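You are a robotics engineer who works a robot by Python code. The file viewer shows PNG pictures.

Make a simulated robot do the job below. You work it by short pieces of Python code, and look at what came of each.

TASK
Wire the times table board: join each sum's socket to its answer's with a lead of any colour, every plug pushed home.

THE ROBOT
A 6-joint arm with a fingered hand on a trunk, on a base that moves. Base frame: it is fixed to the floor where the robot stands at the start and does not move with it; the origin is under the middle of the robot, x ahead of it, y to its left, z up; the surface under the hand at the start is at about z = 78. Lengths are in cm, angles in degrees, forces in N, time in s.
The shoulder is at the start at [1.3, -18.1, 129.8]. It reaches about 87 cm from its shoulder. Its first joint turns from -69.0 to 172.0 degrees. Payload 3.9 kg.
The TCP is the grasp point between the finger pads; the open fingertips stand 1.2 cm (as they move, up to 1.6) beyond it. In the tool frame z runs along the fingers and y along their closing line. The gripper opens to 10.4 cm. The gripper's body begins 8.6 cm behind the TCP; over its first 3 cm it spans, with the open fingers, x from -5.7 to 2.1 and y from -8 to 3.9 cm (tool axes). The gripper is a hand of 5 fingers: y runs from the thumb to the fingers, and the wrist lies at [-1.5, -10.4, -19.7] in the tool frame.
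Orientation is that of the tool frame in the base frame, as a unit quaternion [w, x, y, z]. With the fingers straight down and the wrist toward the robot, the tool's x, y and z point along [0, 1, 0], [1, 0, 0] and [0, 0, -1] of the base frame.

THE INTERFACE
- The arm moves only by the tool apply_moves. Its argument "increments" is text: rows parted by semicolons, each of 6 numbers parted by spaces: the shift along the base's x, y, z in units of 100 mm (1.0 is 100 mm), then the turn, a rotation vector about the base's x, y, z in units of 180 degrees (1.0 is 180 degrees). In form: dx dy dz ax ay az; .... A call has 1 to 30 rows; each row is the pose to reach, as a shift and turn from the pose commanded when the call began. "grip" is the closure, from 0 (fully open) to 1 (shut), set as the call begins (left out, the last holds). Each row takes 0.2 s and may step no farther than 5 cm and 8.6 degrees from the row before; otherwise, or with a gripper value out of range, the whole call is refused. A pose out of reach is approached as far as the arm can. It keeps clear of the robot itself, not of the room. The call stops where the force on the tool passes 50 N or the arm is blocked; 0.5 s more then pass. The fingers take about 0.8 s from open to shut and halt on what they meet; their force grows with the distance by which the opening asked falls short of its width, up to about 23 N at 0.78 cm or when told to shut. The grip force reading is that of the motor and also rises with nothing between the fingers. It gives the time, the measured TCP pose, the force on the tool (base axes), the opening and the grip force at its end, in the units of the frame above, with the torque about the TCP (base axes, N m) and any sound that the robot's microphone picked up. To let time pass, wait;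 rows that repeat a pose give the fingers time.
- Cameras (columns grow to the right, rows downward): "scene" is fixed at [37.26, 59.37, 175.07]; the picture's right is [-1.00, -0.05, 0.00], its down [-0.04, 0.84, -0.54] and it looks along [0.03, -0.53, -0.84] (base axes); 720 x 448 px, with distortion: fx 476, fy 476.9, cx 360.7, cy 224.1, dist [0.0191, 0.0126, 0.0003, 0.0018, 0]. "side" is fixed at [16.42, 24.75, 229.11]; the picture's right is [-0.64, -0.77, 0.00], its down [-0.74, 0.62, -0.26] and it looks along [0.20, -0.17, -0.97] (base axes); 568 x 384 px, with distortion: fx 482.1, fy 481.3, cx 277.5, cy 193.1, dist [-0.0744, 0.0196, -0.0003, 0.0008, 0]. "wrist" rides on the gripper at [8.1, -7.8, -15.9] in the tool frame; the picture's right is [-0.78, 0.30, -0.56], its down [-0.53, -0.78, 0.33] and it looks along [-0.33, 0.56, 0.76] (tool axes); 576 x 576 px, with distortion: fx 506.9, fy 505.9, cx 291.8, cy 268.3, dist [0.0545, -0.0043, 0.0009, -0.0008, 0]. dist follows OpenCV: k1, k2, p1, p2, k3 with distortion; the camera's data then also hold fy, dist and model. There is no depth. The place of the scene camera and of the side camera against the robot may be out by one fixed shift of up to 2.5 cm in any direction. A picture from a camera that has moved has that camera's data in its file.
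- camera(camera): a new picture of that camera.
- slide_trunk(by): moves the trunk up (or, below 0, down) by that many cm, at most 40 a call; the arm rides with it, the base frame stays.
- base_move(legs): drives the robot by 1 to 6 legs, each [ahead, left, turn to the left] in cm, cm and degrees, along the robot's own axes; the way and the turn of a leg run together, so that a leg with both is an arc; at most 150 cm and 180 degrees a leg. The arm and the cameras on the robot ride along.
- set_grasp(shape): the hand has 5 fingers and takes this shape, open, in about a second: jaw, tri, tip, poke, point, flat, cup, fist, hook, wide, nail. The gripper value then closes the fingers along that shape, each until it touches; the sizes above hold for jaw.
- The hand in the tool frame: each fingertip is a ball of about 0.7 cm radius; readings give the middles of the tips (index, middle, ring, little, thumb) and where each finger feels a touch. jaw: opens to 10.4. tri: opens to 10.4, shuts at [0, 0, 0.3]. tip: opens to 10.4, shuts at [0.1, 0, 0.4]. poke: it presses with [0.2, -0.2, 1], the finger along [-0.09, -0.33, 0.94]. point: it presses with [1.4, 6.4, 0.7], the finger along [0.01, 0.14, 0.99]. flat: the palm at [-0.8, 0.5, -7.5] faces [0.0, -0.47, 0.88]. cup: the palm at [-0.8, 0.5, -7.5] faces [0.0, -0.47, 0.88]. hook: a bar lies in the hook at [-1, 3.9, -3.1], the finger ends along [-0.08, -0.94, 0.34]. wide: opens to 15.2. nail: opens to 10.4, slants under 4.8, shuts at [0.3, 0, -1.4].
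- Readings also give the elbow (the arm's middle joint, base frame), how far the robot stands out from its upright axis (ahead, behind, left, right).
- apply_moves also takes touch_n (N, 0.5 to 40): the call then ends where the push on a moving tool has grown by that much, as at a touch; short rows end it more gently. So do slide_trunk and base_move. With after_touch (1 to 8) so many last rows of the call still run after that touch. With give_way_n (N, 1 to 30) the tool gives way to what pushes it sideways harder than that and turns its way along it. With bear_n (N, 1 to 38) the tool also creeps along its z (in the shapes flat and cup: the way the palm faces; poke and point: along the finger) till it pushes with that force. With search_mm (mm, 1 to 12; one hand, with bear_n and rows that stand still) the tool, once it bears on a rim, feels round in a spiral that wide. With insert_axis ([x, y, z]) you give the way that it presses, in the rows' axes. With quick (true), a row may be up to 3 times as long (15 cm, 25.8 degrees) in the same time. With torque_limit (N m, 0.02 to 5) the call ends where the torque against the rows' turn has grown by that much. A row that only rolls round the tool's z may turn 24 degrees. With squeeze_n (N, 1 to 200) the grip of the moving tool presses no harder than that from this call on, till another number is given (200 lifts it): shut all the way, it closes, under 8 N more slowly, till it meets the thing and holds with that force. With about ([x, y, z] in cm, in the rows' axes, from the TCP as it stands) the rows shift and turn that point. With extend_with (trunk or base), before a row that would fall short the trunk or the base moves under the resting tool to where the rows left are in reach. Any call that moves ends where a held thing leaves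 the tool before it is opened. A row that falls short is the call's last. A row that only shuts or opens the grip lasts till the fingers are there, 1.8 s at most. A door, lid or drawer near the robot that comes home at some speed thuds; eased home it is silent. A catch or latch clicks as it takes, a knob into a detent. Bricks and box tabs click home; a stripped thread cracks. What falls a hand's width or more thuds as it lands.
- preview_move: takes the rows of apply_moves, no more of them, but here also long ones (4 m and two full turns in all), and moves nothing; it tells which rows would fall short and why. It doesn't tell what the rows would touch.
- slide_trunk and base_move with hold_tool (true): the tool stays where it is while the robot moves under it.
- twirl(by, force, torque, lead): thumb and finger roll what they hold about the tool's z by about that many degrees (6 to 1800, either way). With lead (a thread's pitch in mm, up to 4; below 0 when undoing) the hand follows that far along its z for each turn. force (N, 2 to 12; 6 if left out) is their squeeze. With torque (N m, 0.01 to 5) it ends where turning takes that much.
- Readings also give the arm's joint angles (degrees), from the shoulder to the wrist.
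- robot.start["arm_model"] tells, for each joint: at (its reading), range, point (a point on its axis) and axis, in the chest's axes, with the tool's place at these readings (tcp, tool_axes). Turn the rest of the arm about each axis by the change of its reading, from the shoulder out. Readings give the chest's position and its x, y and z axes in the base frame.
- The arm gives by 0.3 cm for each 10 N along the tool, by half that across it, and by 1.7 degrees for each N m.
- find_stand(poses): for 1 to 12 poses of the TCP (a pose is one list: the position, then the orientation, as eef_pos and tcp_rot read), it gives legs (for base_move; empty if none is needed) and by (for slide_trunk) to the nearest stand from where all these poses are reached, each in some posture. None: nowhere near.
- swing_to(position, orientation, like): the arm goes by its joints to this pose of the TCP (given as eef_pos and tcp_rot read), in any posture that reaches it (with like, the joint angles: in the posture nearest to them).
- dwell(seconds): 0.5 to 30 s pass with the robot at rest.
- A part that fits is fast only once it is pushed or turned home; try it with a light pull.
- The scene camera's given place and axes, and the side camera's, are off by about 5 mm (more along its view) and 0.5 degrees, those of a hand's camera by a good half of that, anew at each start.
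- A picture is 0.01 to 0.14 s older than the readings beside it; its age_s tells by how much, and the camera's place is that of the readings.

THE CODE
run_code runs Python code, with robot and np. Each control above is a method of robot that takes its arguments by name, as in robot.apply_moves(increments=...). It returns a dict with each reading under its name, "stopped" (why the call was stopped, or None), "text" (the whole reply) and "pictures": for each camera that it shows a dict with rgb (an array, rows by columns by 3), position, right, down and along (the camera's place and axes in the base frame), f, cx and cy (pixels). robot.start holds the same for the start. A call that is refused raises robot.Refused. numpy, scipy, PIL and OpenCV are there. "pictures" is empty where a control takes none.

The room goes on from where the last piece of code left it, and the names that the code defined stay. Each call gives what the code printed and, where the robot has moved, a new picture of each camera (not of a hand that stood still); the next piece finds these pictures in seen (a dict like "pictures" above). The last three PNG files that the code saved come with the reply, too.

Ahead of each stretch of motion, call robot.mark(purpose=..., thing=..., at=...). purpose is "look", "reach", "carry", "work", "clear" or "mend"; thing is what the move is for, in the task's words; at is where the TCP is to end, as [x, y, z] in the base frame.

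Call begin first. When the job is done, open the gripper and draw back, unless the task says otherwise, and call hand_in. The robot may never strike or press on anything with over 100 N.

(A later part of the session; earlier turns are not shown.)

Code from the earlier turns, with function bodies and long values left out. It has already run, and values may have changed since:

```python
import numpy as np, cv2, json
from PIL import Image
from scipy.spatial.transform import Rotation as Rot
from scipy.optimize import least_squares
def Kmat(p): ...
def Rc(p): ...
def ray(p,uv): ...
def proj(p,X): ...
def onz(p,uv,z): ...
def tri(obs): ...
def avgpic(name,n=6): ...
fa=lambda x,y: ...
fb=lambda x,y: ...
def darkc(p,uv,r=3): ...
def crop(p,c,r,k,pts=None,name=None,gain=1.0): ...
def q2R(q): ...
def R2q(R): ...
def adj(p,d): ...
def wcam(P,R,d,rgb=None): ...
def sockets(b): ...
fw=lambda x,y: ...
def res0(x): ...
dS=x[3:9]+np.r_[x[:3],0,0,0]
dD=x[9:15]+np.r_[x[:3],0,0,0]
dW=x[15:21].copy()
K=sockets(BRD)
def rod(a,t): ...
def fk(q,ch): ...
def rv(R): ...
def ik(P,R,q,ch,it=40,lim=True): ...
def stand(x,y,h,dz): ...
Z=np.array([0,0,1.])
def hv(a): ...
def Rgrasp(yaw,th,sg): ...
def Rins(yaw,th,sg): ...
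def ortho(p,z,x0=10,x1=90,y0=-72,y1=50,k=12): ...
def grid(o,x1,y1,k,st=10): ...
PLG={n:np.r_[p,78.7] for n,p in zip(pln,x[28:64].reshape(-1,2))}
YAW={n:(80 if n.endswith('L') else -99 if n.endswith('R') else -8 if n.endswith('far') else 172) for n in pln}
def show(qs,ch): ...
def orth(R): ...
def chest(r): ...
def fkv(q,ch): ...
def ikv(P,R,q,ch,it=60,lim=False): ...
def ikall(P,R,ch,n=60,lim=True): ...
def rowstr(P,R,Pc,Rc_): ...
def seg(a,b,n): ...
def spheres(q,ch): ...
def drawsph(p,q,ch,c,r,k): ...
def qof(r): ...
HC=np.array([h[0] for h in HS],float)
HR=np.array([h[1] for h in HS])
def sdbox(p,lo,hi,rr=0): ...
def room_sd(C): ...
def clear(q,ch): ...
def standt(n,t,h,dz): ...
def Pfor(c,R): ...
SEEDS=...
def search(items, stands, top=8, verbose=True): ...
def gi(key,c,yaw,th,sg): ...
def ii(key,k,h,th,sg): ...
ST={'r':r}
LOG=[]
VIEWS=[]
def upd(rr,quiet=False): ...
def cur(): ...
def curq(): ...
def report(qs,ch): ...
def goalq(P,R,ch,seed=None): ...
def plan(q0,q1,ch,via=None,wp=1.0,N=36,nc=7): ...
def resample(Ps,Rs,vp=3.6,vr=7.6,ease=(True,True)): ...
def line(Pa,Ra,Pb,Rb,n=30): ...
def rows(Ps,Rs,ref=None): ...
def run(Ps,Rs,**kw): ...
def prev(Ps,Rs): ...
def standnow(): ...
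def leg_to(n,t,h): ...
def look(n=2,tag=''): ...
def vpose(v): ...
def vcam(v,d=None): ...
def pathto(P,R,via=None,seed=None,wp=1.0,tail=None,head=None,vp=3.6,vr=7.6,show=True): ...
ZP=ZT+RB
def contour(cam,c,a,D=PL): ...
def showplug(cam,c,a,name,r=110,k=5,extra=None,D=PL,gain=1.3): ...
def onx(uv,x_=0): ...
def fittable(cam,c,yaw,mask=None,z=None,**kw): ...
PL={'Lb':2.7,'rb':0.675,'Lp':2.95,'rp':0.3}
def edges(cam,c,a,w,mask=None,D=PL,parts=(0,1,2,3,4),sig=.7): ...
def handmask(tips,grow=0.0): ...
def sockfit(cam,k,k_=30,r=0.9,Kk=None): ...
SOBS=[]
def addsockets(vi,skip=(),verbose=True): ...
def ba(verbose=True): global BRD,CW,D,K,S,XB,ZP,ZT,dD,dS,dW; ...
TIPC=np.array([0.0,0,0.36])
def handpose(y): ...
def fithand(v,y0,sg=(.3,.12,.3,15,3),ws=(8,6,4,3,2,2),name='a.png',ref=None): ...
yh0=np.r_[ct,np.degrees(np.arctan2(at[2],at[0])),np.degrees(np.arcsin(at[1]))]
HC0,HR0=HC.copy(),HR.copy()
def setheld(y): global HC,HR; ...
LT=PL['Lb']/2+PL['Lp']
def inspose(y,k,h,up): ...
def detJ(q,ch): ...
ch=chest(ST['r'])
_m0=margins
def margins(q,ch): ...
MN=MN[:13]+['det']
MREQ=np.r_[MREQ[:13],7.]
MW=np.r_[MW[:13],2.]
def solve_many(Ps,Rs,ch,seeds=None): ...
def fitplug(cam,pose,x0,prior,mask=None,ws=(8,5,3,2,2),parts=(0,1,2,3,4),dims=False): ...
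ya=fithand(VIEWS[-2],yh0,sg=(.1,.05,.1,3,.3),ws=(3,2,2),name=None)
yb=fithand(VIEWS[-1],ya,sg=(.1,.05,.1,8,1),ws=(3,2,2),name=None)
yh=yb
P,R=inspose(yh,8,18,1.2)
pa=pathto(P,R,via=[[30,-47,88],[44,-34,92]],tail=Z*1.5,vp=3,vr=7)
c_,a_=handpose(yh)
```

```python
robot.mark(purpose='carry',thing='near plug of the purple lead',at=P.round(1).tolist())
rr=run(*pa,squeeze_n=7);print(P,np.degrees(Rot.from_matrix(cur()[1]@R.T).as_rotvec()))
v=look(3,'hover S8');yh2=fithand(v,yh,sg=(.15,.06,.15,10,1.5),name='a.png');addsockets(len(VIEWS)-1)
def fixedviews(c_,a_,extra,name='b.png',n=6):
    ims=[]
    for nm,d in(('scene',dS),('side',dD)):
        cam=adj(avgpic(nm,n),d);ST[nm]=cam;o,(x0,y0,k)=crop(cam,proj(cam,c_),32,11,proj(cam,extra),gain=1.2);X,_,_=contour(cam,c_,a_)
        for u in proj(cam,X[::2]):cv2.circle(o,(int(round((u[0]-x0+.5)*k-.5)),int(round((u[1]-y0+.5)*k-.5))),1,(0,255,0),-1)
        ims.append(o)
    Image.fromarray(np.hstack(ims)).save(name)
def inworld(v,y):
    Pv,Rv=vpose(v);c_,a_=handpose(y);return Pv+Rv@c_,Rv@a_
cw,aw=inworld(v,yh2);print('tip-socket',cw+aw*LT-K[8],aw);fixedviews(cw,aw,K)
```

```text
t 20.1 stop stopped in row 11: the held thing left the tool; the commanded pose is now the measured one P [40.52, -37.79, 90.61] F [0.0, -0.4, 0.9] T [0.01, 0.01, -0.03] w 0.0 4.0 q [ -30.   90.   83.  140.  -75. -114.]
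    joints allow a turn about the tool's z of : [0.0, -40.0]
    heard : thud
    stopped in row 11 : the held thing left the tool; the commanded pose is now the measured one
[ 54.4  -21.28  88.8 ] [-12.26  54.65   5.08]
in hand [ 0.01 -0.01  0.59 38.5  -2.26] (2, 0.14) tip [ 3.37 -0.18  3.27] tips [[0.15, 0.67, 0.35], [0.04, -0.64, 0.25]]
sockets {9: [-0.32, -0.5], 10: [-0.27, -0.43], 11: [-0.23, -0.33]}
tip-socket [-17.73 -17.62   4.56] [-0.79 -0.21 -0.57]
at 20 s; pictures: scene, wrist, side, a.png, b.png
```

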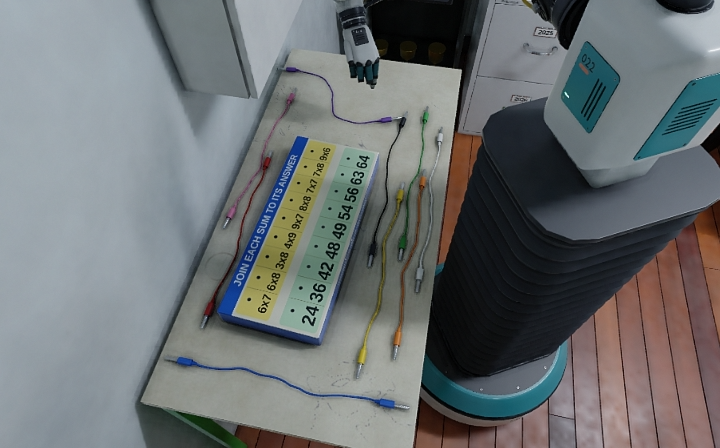

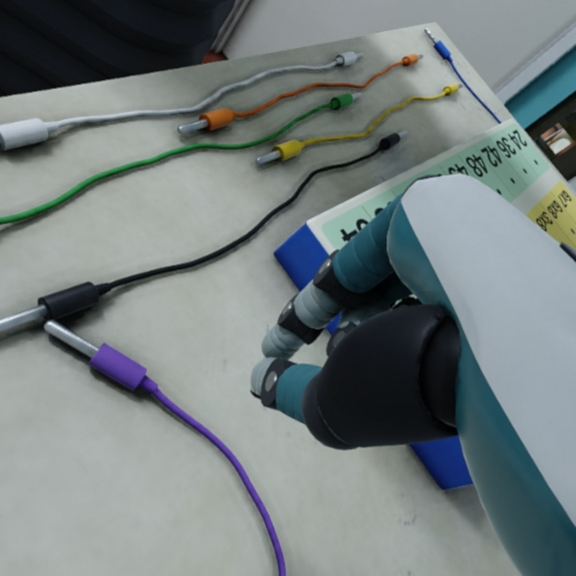

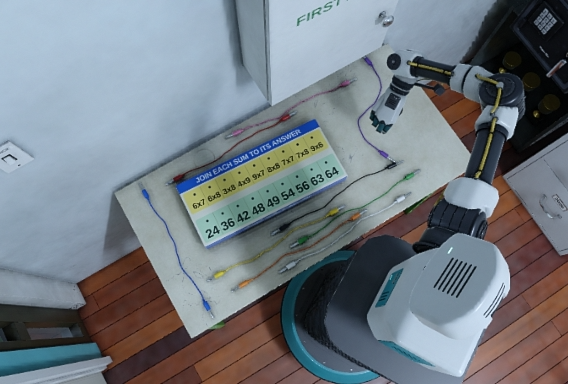

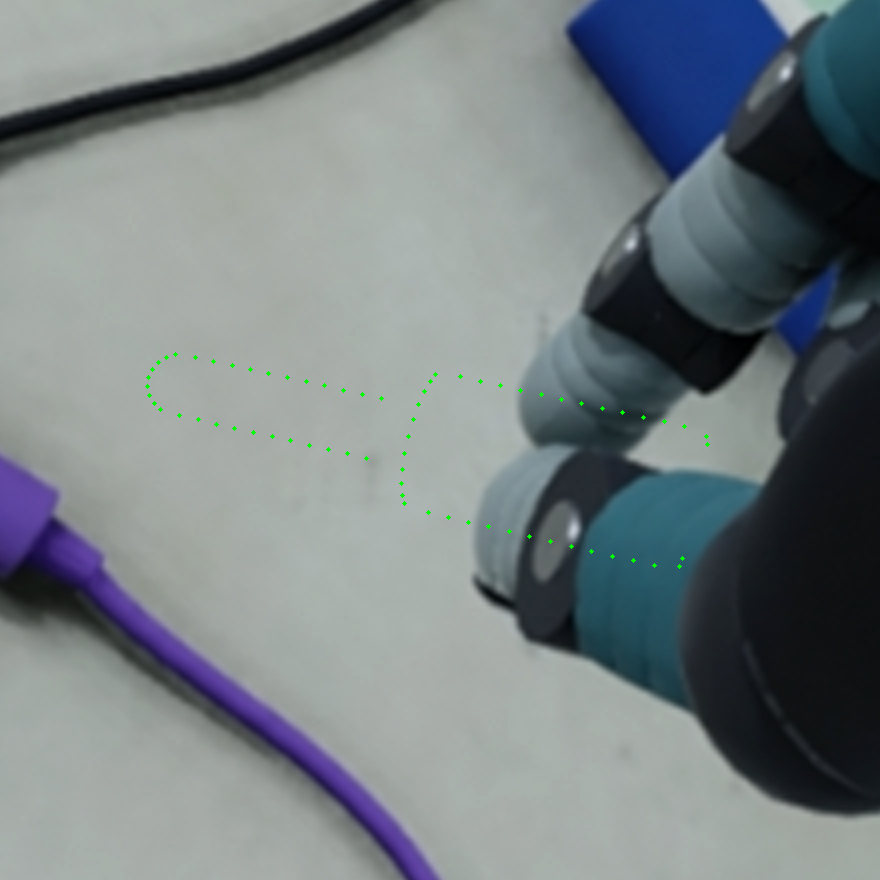

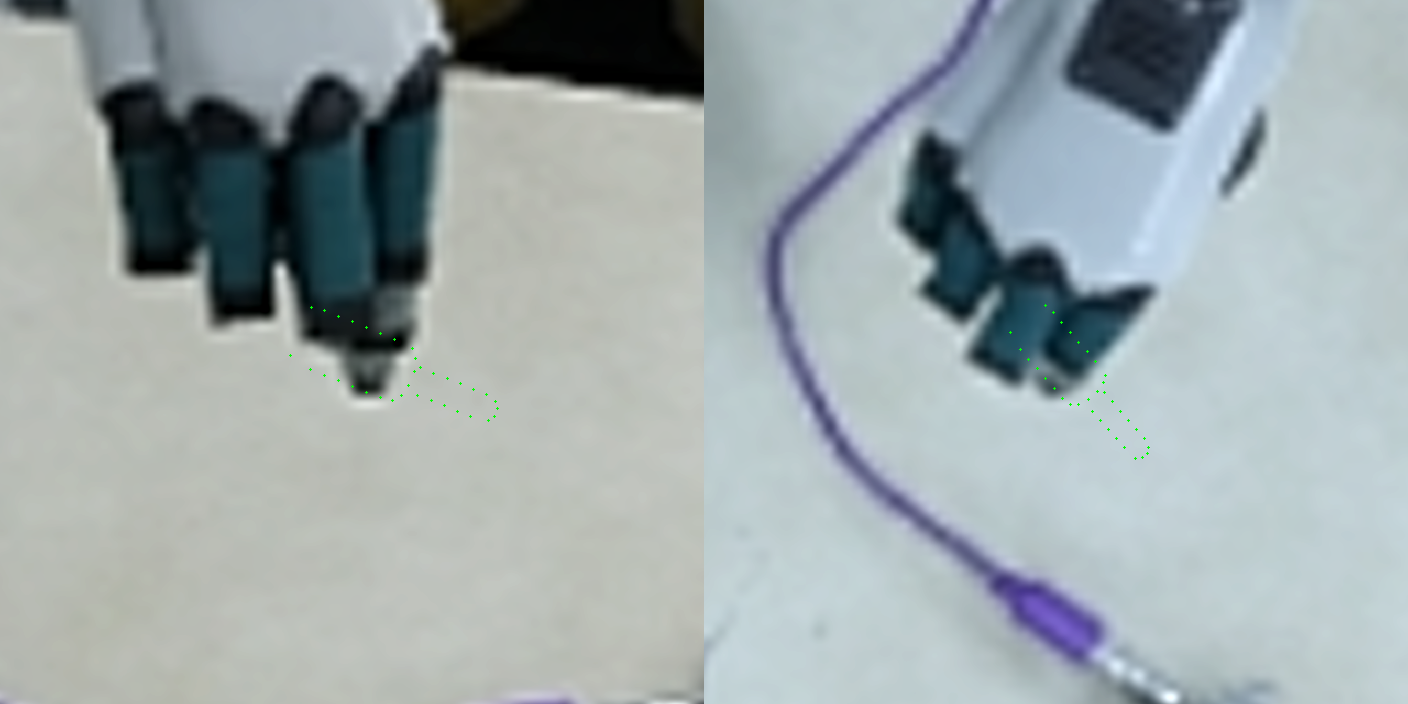

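```python
SOBS[:]=[o for o in SOBS if o[0]!=len(VIEWS)-1]
setheld(None);c=vcam(VIEWS[-1]);g0=onz(c,(120,367),ZP);g1=onz(c,(48,324),ZP);yw=np.degrees(np.arctan2(*(g1-g0)[1::-1]))
cc,yw,qq=fittable(c,g0,yw,None);print('purple near',cc,yw,qq);PLG['purple near']=cc;YAW['purple near']=yw
cb,yb_,qq=fittable(c,PLG['black R'],YAW['black R'],None);print('black R',cb,yb_,qq,PLG['black R'])
robot.mark(purpose='mend',thing='near plug of the purple lead',at=cc.round(1).tolist())
rr=upd(robot.set_grasp(shape='nail'));print(rr['fingertips'])
Pa,Ra=cur();rr=upd(robot.apply_moves(increments=rows([Pa],[Ra]),grip=0.76));print(rr['fingertips'])
v=look(3,'nail open');c=vcam(v);tp=v['tips']@v['R'].T+v['P']
crop(c,(330,370),130,4,proj(c,tp),'a.png',1.3);fixedviews(tp[[0,4]].mean(0),Z,tp)
```

```text
purple near [ 36.22 -36.87  78.71] -167.64345518952285 (69, 0.27)
black R [ 32.51 -36.44  78.71] -110.99227971304416 (17, 0.16) [ 32.37 -36.41  78.71]
t 21.0 stop None P [40.37, -37.86, 90.69] F [0.7, 0.2, 0.5] T [0.02, -0.02, 0.0] w 9.61 0.1 q [ -30.   90.   83.  140.  -75. -114.]
[[-0.05, 5.18, 0.35], [-0.89, -0.43, -4.67], [-2.47, -0.75, -5.6], [-3.58, -0.8, -6.14], [0.0, -5.62, 0.1]]
t 23.9 stop None P [40.33, -37.88, 90.58] F [0.0, -0.8, 0.2] T [0.01, 0.04, 0.02] w 2.47 0.0 q [ -31.   90.   83.  141.  -75. -115.]
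    mean force : [0.01, -0.14, 0.08]
    joints allow a turn about the tool's z of : [0.0, -40.0]
[[0.16, 1.99, -1.38], [-0.89, -0.43, -4.67], [-2.47, -0.75, -5.6], [-3.58, -0.8, -6.14], [0.23, -1.95, -1.48]]
at 24 s; pictures: scene, wrist, side, a.png, b.png
```

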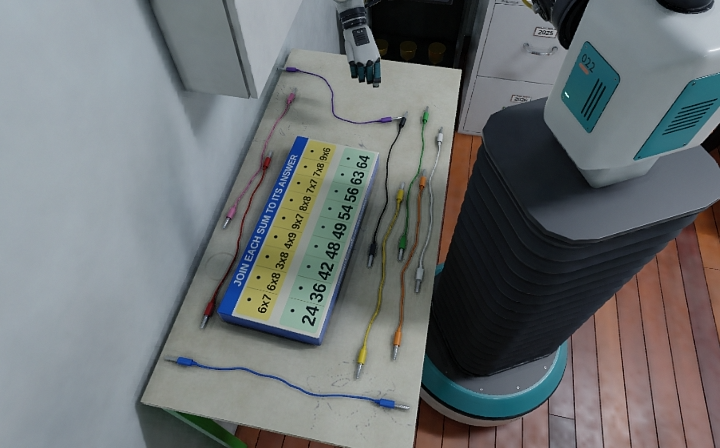

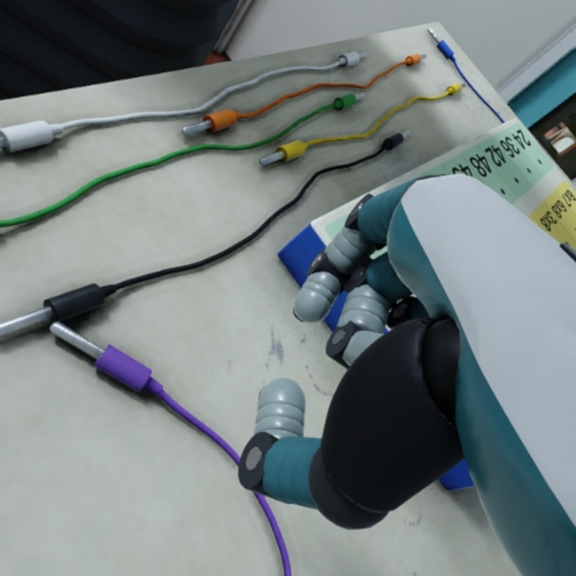

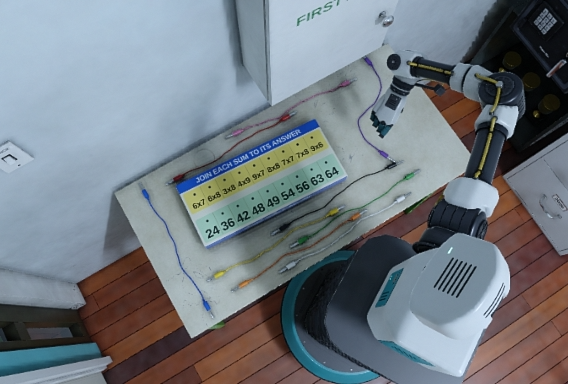

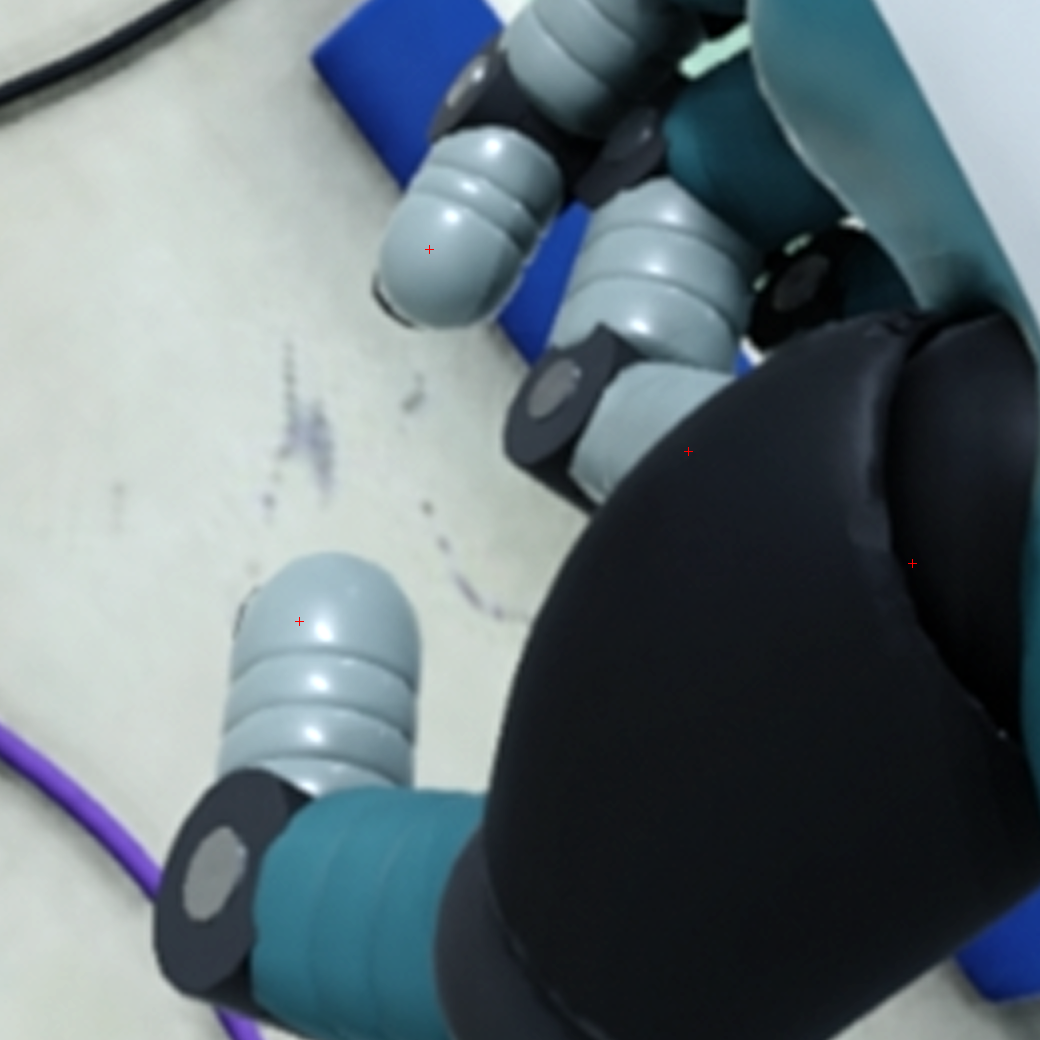

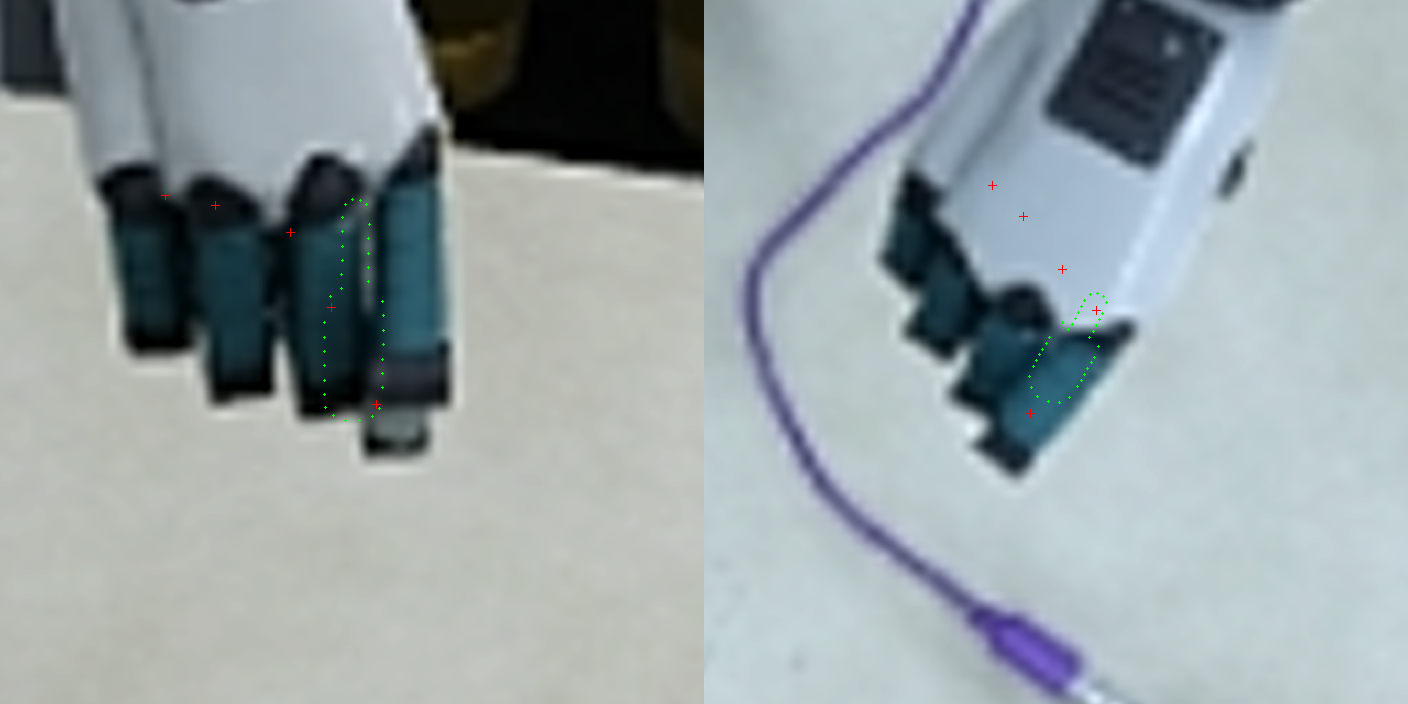

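```python
f4=lambda a,b:(200+(a+.5)/4-.5,240+(b+.5)/4-.5)
print('thumb ball',onx(f4(326,645),.15),onx(f4(326,645),0),'IP',onx(f4(215,873),.85))
print('index ball',onx(f4(449,255),.15),onx(f4(449,255),0),'DIP',onx(f4(466,86),.8),'PIP',onx((356,212),.9))
print('middle DIP',onx(f4(553,389),-.25),'PIP',onx(f4(622,140),-.2),'ring PIP',onx(f4(800,280),-1.85))
print('tip shape: thumb IP',onx((256,431),.75),'index DIP',onx((291,304),.7))
for l in LOG:print(l['clock'],l['shape'],l['grip_width'],l['gripper_force'],l['fingertips'][0],l['fingertips'][4],l['fingertips'][1])
c=vcam(VIEWS[-1]);o=ortho(c,ZP,26,46,-47,-27,50);Image.fromarray(grid(o,46,-27,50,2)).save('a.png')
ims=[crop(wcam(np.zeros(3),np.eye(3),dW,VIEWS[i]['rgb']),(285,370),55,5,gain=1.3)[0] for i in(4,6,7,8)];print([VIEWS[i]['tag'] for i in(4,6,7,8)])
Image.fromarray(np.vstack([np.hstack(ims[:2]),np.hstack(ims[2:])])).save('b.png')
```

```text
thumb ball [ 0.15 -1.98 -1.5 ] [ 0.   -1.87 -1.22] IP [ 0.85 -4.24 -2.3 ]
index ball [ 0.15  2.09 -1.35] [ 0.    2.28 -1.07] DIP [ 0.8   3.56 -1.79] PIP [ 0.9   5.02 -3.77]
middle DIP [-0.25  0.33 -3.17] PIP [-0.2   2.99 -3.19] ring PIP [-1.85  2.16 -4.06]
tip shape: thumb IP [ 0.75 -3.32 -1.67] index DIP [ 0.7   1.92 -0.77]
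2.6 tip 10.4 0.0 [0.03, 5.8, 0.2] [0.05, -6.06, 0.21] [-0.86, -0.41, -4.77]
6.8 tip 3.33 0.0 [-0.05, 2.27, 0.35] [0.05, -2.32, 0.28] [-0.86, -0.41, -4.77]
10.0 tip 3.32 0.1 [-0.05, 2.27, 0.35] [0.05, -2.32, 0.28] [-0.86, -0.41, -4.77]
11.8 tip 0.68 17.2 [0.17, 0.42, 0.29] [0.2, -0.87, 0.11] [-0.86, -0.37, -5.16]
14.0 tip 2.6 0.1 [0.0, 2.03, 0.38] [-0.01, -2.01, 0.32] [-0.89, -0.42, -4.71]
14.9 tip 2.61 0.1 [0.0, 2.03, 0.38] [0.05, -1.98, 0.23] [-0.89, -0.42, -4.71]
15.6 tip 0.89 0.9 [0.09, 1.3, 0.46] [0.1, -1.38, 0.36] [-0.89, -0.42, -4.71]
16.1 tip 0.9 5.1 [0.11, 1.15, 0.48] [0.04, -1.17, 0.31] [-0.89, -0.26, -5.03]
17.5 tip 0.88 3.2 [0.14, 1.19, 0.43] [-0.02, -1.29, 0.32] [-0.88, -0.25, -5.36]
20.1 tip 0.0 4.0 [0.15, 0.67, 0.35] [0.04, -0.64, 0.25] [-0.86, -0.39, -4.72]
21.0 nail 9.61 0.1 [-0.05, 5.18, 0.35] [0.0, -5.62, 0.1] [-0.89, -0.43, -4.67]
23.9 nail 2.47 0.0 [0.16, 1.99, -1.38] [0.23, -1.95, -1.48] [-0.89, -0.43, -4.67]
['purple near shut', 'shut soft', 'held on table', 'lifted']
at 24 s; pictures: a.png, b.png
```

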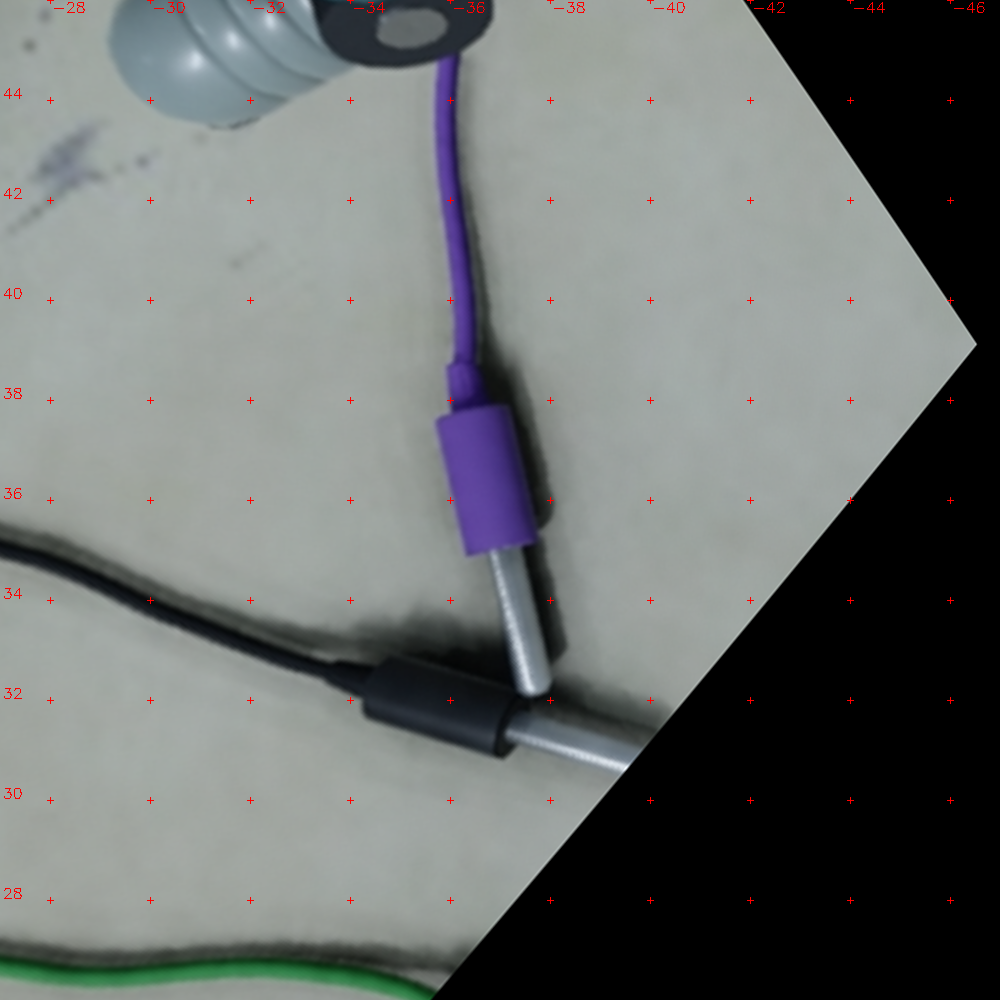

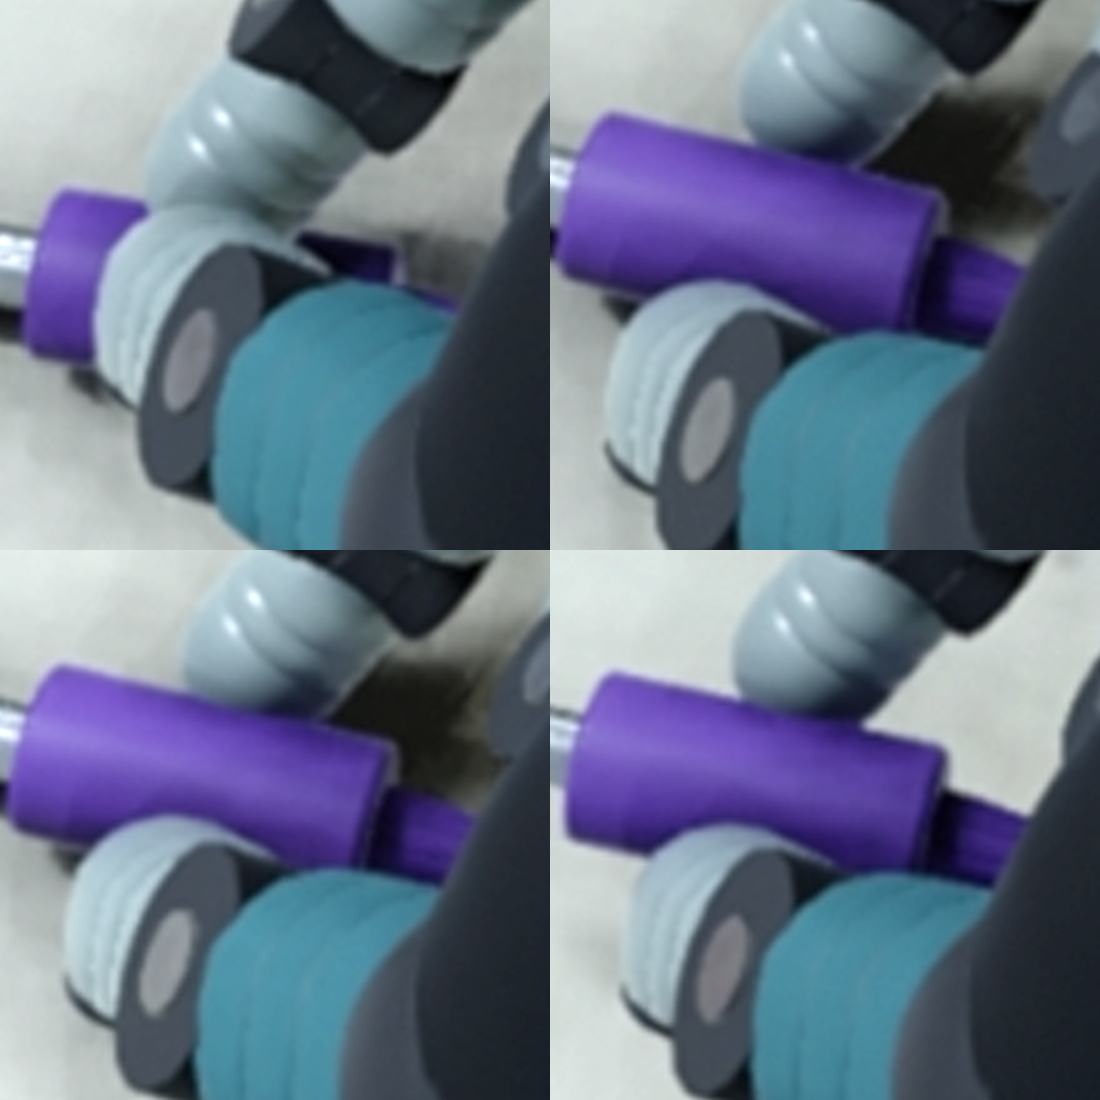

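```python
HSb=[([-1.5,-6,-14],3.8),([-1.5,-3.2,-11.8],3.2),([0.3,-2.2,-11.5],2.2),([-3.6,-2.2,-11.5],2.2),([0.6,1.8,-8.3],1.7),([-1.5,1.5,-8.5],1.8),([-4.2,0.8,-9],1.6),([0.6,-0.3,-10],1.8),([-4,-0.6,-10.2],1.8),
 ([0,-2.2,-9],2.0),([0,-2.7,-6.5],1.8),([8.3,-8.7,-17.4],2.3),([5,-8.3,-16.5],1.2),([-.9,2.4,-9],1.6),([-1.5,-.5,-12],2.2),
 ([-.87,.33,-3.1],.78),([-.9,3.0,-3.2],.9),([-2.5,-.1,-3.9],.78),([-2.55,2.2,-4.0],.88),([-3.8,-.3,-4.7],.72),([-4,1.5,-4.8],.82),([-4.1,1.2,-6.8],1.0),([-2.6,2.1,-6.3],1.0),([-.9,2.6,-5.7],1.0)]
FING={'tip':[([.1,2.6,-.8],.8),([.2,3.9,-2.8],.9),([.4,3.1,-5.5],1.0),([0,-3.2,-1.6],.85),([0,-3.5,-4],1.1)],
      'nail':[([.1,3.4,-1.8],.8),([.2,4.9,-3.8],.9),([.4,3.6,-6],1.0),([0.1,-4.2,-2.3],.85),([0,-4.2,-4.6],1.15)]}
TIPS={'tip':np.array([0.05,0,0.36]),'nail':np.array([0.15,0,-1.42])}
def sethand(shape):
    global HC0,HR0,TIPC
    hs=HSb+FING[shape];HC0=np.array([h[0] for h in hs],float);HR0=np.array([h[1] for h in hs]);TIPC=TIPS[shape];setheld(None)
sethand('nail');ch=chest(ST['r']);print(standnow())
for th,sg in((33,1),(20,1),(50,-1)):
    R=Rgrasp(yw,th,sg);Pp=np.array([Pfor(cc+Z*u,R) for u in(.3,4)]);sc,q=solve_many(Pp,np.array([R,R]),ch);print(th,sg,sc,q.round());report(q,ch)
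R=Rgrasp(yw,33,1);P=Pfor(cc+Z*2.5,R)
pa=pathto(P,R);prev(*pa);
```

```text
[ 0.53 -0.07 20.3  -0.01]
33 1 [0.49 0.5 ] [[   8.   44.   58.   76. -112.  -92.]
 [   2.   50.   69.   86. -112.  -84.]]
arm-table 8.3, arm-wall 15.7, arm-cab 6.7, arm-board 15.2, hand-table 0.5, hand-wall 21.3, hand-cab 15.9, hand-board 9.2, self 10.6, plugs 50.0, joint 2.9, -j6 112.0, elbow 57.6, det 20.1
20 1 [3.18 3.13] [[ -6.  53.  73.  90. -96. -93.]
 [-12.  60.  81.  99. -93. -88.]]
arm-table 10.1, arm-wall 19.0, arm-cab 7.8, arm-board 17.4, hand-table 0.5, hand-wall 23.5, hand-cab 16.6, hand-board 9.4, self 12.4, plugs 50.0, joint 19.1, -j6 92.6, elbow 73.3, det 19.2
50 -1 [-0.47 -1.51] [[   4.   20.   70.  -21. -118.   68.]
 [   2.   22.   79.  -21. -124.   65.]]
arm-table 4.9, arm-wall 20.6, arm-cab 11.5, arm-board 0.0, hand-table 0.5, hand-wall 19.4, hand-cab 19.2, hand-board -2.2, self 3.8, plugs 50.0, joint -9.1, -j6 117.8, elbow 70.3, det 30.2
q0 [ -28.   87.   82.  137.  -77. -113.] q1 [   5.   48.   65.   82. -112.  -87.]
arm-table 10.5, arm-wall 16.0, arm-cab 3.0, arm-board 16.5, hand-table 2.7, hand-wall 21.3, hand-cab 8.6, hand-board 9.2, self 11.3, plugs 50.0, joint 2.7, -j6 77.2, elbow 64.6, det 6.5
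[[40.3, -37.9, 90.6], [39.7, -37.9, 89.3], [39.1, -37.7, 88.0], [38.5, -37.6, 86.6], [37.9, -37.5, 85.2], [37.4, -37.4, 83.9], [36.8, -37.3, 82.5], [36.2, -37.2, 81.1]]
7 rows; preview: every row is in reach
at 24 s; pictures: scene, wrist, side
```

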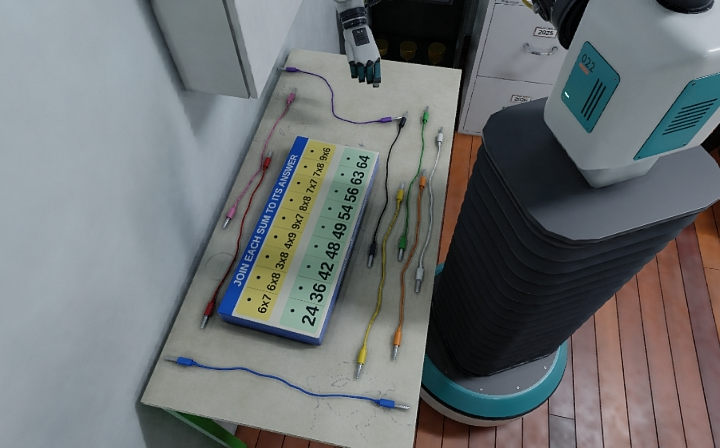

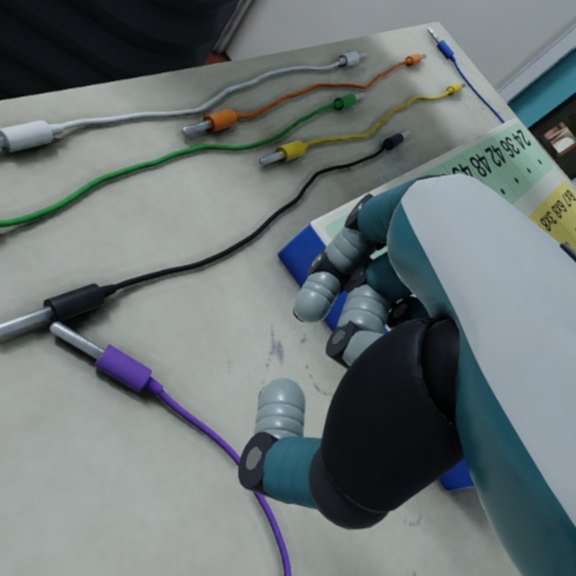

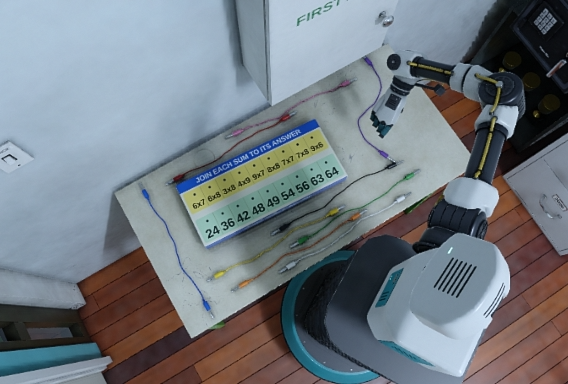

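```python
def handmask(tips,grow=0.0):
    C_=wcam(np.zeros(3),np.eye(3),dW);t=np.array(tips[4],float);i=np.array(tips[0],float)
    if t[2]<-.6:
        dy=t[1]+1.95;di=i[1]-1.99;t[[0,2]]=[.15,-1.5];i[[0,2]]=[.13,-1.35]
        th=[(t,.7),(np.array([.1,-4.24+dy*.95,-2.3]),.82),(np.array([.05,-4.3+dy*.6,-4.6]),1.0),(np.array([0,-2.8+dy*.3,-6.6]),1.75),(np.array([0,-2.0,-9]),1.7)]
        ix=[(i,.66),(np.array([.1,3.56+di,-1.8]),.75),(np.array([.2,5+di*.6,-3.8]),.9),(np.array([.4,3,-8]),1.2)]
    else:
        dy=t[1]+2.32;di=i[1]-2.27
        th=[(t,.68),(np.array([0,-3.05+dy*.85,-1.0]),.75),(np.array([0,-3.45+dy*.7,-2.5]),.85),(np.array([0,-3.7+dy*.5,-4.4]),1.0),(np.array([0,-2.6+dy*.3,-6.4]),1.75),(np.array([0,-2.0,-9]),1.7)]
        ix=[(i,.66),(np.array([0,3.4+di*.8,-.7]),.85),(np.array([0,4.7+di*.5,-2.5]),.95),(np.array([.4,3,-8]),1.2)]
    ms=[]
    for chn in(th,ix):
        m=np.zeros((576,576),np.uint8)
        for (a,ra),(b,rb_) in zip(chn[:-1],chn[1:]):
            for u in np.linspace(0,1,10):
                p=a+(b-a)*u;uv=proj(C_,p);cv2.circle(m,(int(round(uv[0])),int(round(uv[1]))),int(round((ra+(rb_-ra)*u+grow)*506/((p-C_['position'])@C_['along']))),1,-1)
        ms.append(m)
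    cv2.fillPoly(ms[0],[np.array([(388,240),(400,190),(460,170),(576,240),(576,576),(500,576),(455,450),(400,310)])],1)
    return ms
def seeplug(c0,y0,tag,name='a.png',ws=(8,6,4,3,2,2),both=False):
    v=look(2,tag);c=vcam(v);mk=handmask(v['tips'],.06);c1,y1,qq=fittable(c,c0,y0,mk[0]|mk[1] if both else mk[0],ws=ws)
    Pv,Rv=vpose(v);ct,at=Rv.T@(c1-Pv),Rv.T@hv(y1);y=np.r_[ct,np.degrees(np.arctan2(at[2],at[0])),np.degrees(np.arcsin(at[1]))]
    print(tag,'plug',c1,round(y1,1),qq,'in tool',y)
    if name:showplug(c,c1,hv(y1),name,110,4)
    return c1,y1,y
R=Rgrasp(yw-2,31,1);P=Pfor(cc-hv(yw)*.35+Z*1.3,R)
robot.mark(purpose='mend',thing='near plug of the purple lead',at=(P-Z).round(1).tolist())
pa=pathto(P,R,tail=Z*1.5);rr=run(*pa)
c1,y1,_=seeplug(cc,yw,'pre',both=True)
```

```text
q0 [ -28.   87.   82.  137.  -77. -113.] q1 [   2.   50.   67.   86. -109.  -85.]
arm-table 11.1, arm-wall 16.3, arm-cab 3.0, arm-board 17.2, hand-table 3.0, hand-wall 21.3, hand-cab 8.6, hand-board 9.1, self 11.8, plugs 50.0, joint 6.0, -j6 77.2, elbow 66.9, det 6.5
[[40.3, -37.9, 90.6], [39.7, -37.8, 89.3], [39.2, -37.7, 88.0], [38.6, -37.6, 86.7], [38.1, -37.4, 85.4], [37.6, -37.3, 84.0], [37.1, -37.2, 82.7], [36.5, -37.1, 81.4]]
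t 26.5 stop None P [35.99, -37.09, 78.65] F [-0.3, -0.9, -1.4] T [-0.02, 0.0, 0.02] w 2.47 0.0 q [   4.   48.   64.   83. -109.  -87.]
    joints allow a turn about the tool's z of : [180.0, 0.0]
pre plug [ 36.3  -36.81  78.71] -167.4 (76, 0.48) in tool [-0.21  0.07 -0.13 31.01 -2.38]
at 27 s; pictures: scene, wrist, side, a.png
```

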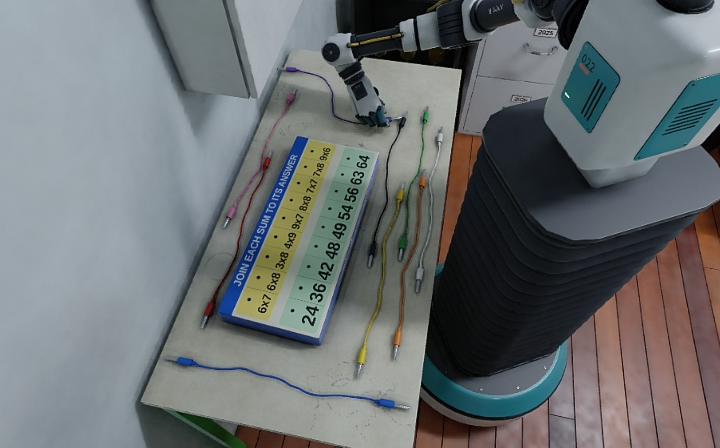

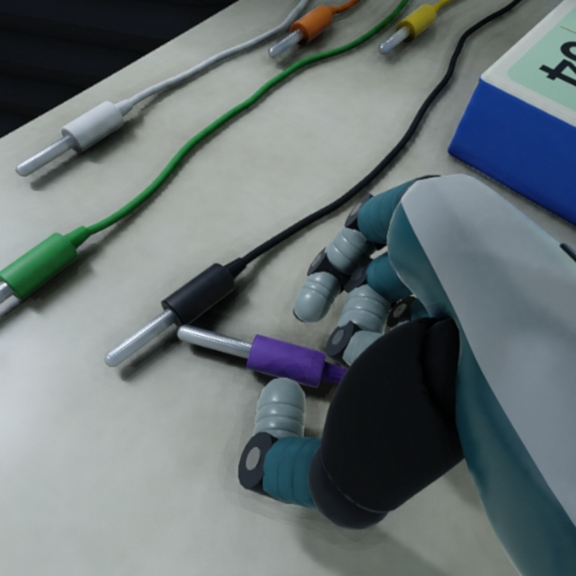

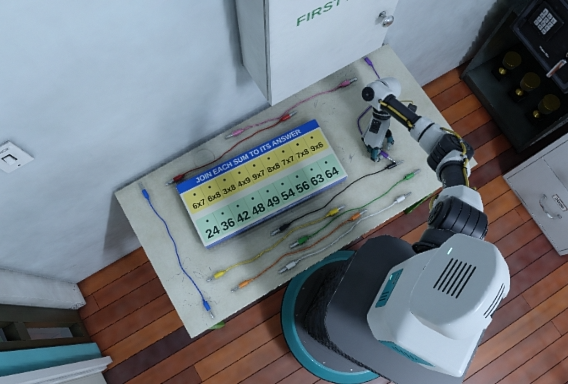

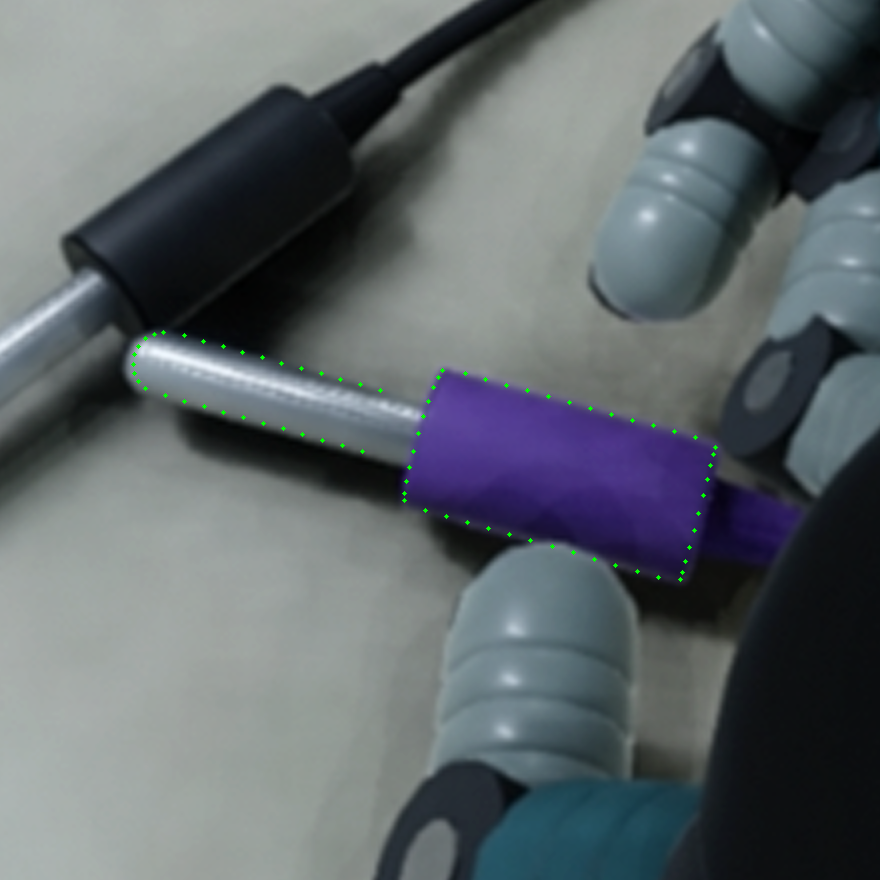

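```python
def touchdown(P,R,above=.3,step=.07,n=10,touch=2.5):
    Pa,Ra=cur();a=resample(*line(Pa,Ra,P+Z*above,R),vp=.8,ease=(True,False))
    return run(np.r_[a[0],[P+Z*(above-step*i) for i in range(1,n+1)]],np.r_[a[1],[R]*n],touch_n=touch)
def tipsw(): rr=ST['r'];return np.array(rr['fingertips'])@cur()[1].T+cur()[0]
P=Pfor(np.r_[(c1-hv(y1)*.3)[:2],78.97],R);rr=touchdown(P,R);print(P,rr['fingertips'],'\n',tipsw())
```

```text
t 29.6 stop stopped in row 12: the force on the tool changed by as much as was asked; the commanded pose now lies on the row's line, as far along as the tool got P [35.9, -36.79, 77.52] F [0.0, -0.2, 1.0] T [0.01, -0.03, 0.01] w 2.48 0.0 q [   6.   46.   61.   80. -109.  -89.]
    touch : [None, [-1.32, 0.1, -2.43], None, None, None]
    joints allow a turn about the tool's z of : [180.0, -10.0]
    stopped in row 12 : the force on the tool changed by as much as was asked; the commanded pose now lies on the row's line, as far along as the tool got
[ 36.   -36.85  77.68] [[0.16, 1.99, -1.38], [-0.88, -0.28, -4.75], [-2.47, -0.75, -5.6], [-3.58, -0.8, -6.14], [0.23, -1.95, -1.48]] 
 [[ 36.1  -34.73  78.78]
 [ 39.1  -36.48  81.14]
 [ 40.95 -36.61  81.05]
 [ 42.17 -36.44  80.94]
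 [ 36.81 -38.6   78.91]]
at 30 s; pictures: scene, wrist, side
```

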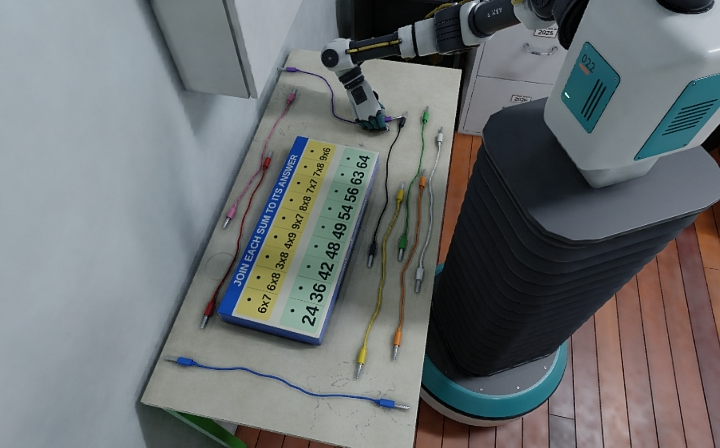

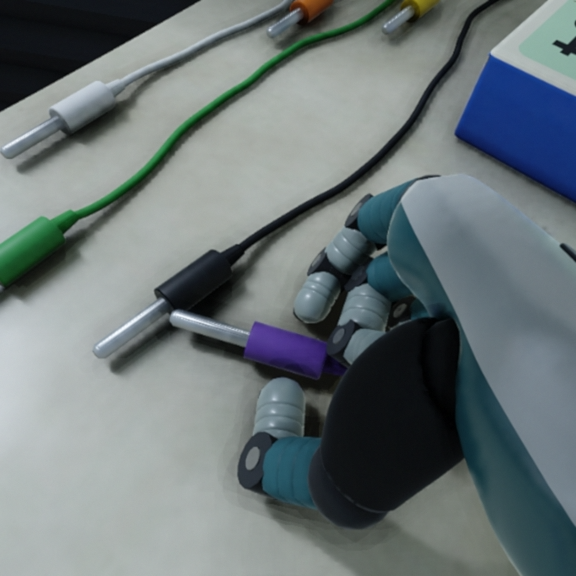

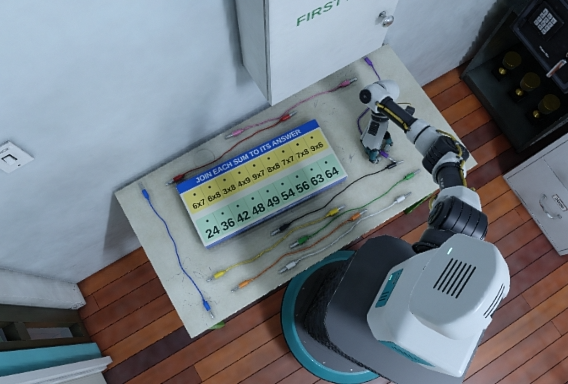

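```python
Pa,Ra=cur()
try: rr=upd(robot.apply_moves(increments=rows([Pa]*5,[Ra]*5),grip=1.0,squeeze_n=5,bear_n=3,insert_axis=[0,0,-1]))
except robot.Refused as e:
    print('refused',e);rr=upd(robot.apply_moves(increments=rows([Pa]*5,[Ra]*5),grip=1.0,squeeze_n=5,bear_n=3))
print(rr['fingertips'],'\n',tipsw()[[0,4]])
c1,y1,yh0=seeplug(c1,y1,'shut')
```

```text
t 32.1 stop None P [35.98, -36.72, 77.45] F [-0.2, 0.5, 2.4] T [0.02, 0.01, 0.0] w 0.9 5.2 q [   6.   45.   61.   80. -109.  -89.]
    mean force : [-0.49, 0.04, 3.58]
    touch : [[0.16, 0.84, -1.18], None, None, None, [0.23, -0.83, -1.38]]
    joints allow a turn about the tool's z of : [180.0, -10.0]
[[0.23, 0.99, -1.41], [-0.88, -0.35, -5.75], [-2.44, -0.45, -6.44], [-3.69, -0.61, -6.92], [0.29, -1.4, -1.46]] 
 [[ 36.32 -35.65  78.78]
 [ 36.73 -38.    78.85]]
shut plug [ 36.36 -37.08  78.71] -168.1 (71, 0.48) in tool [ 0.52 -0.14 -1.27 31.04 -1.51]
at 32 s; pictures: scene, wrist, side, a.png
```

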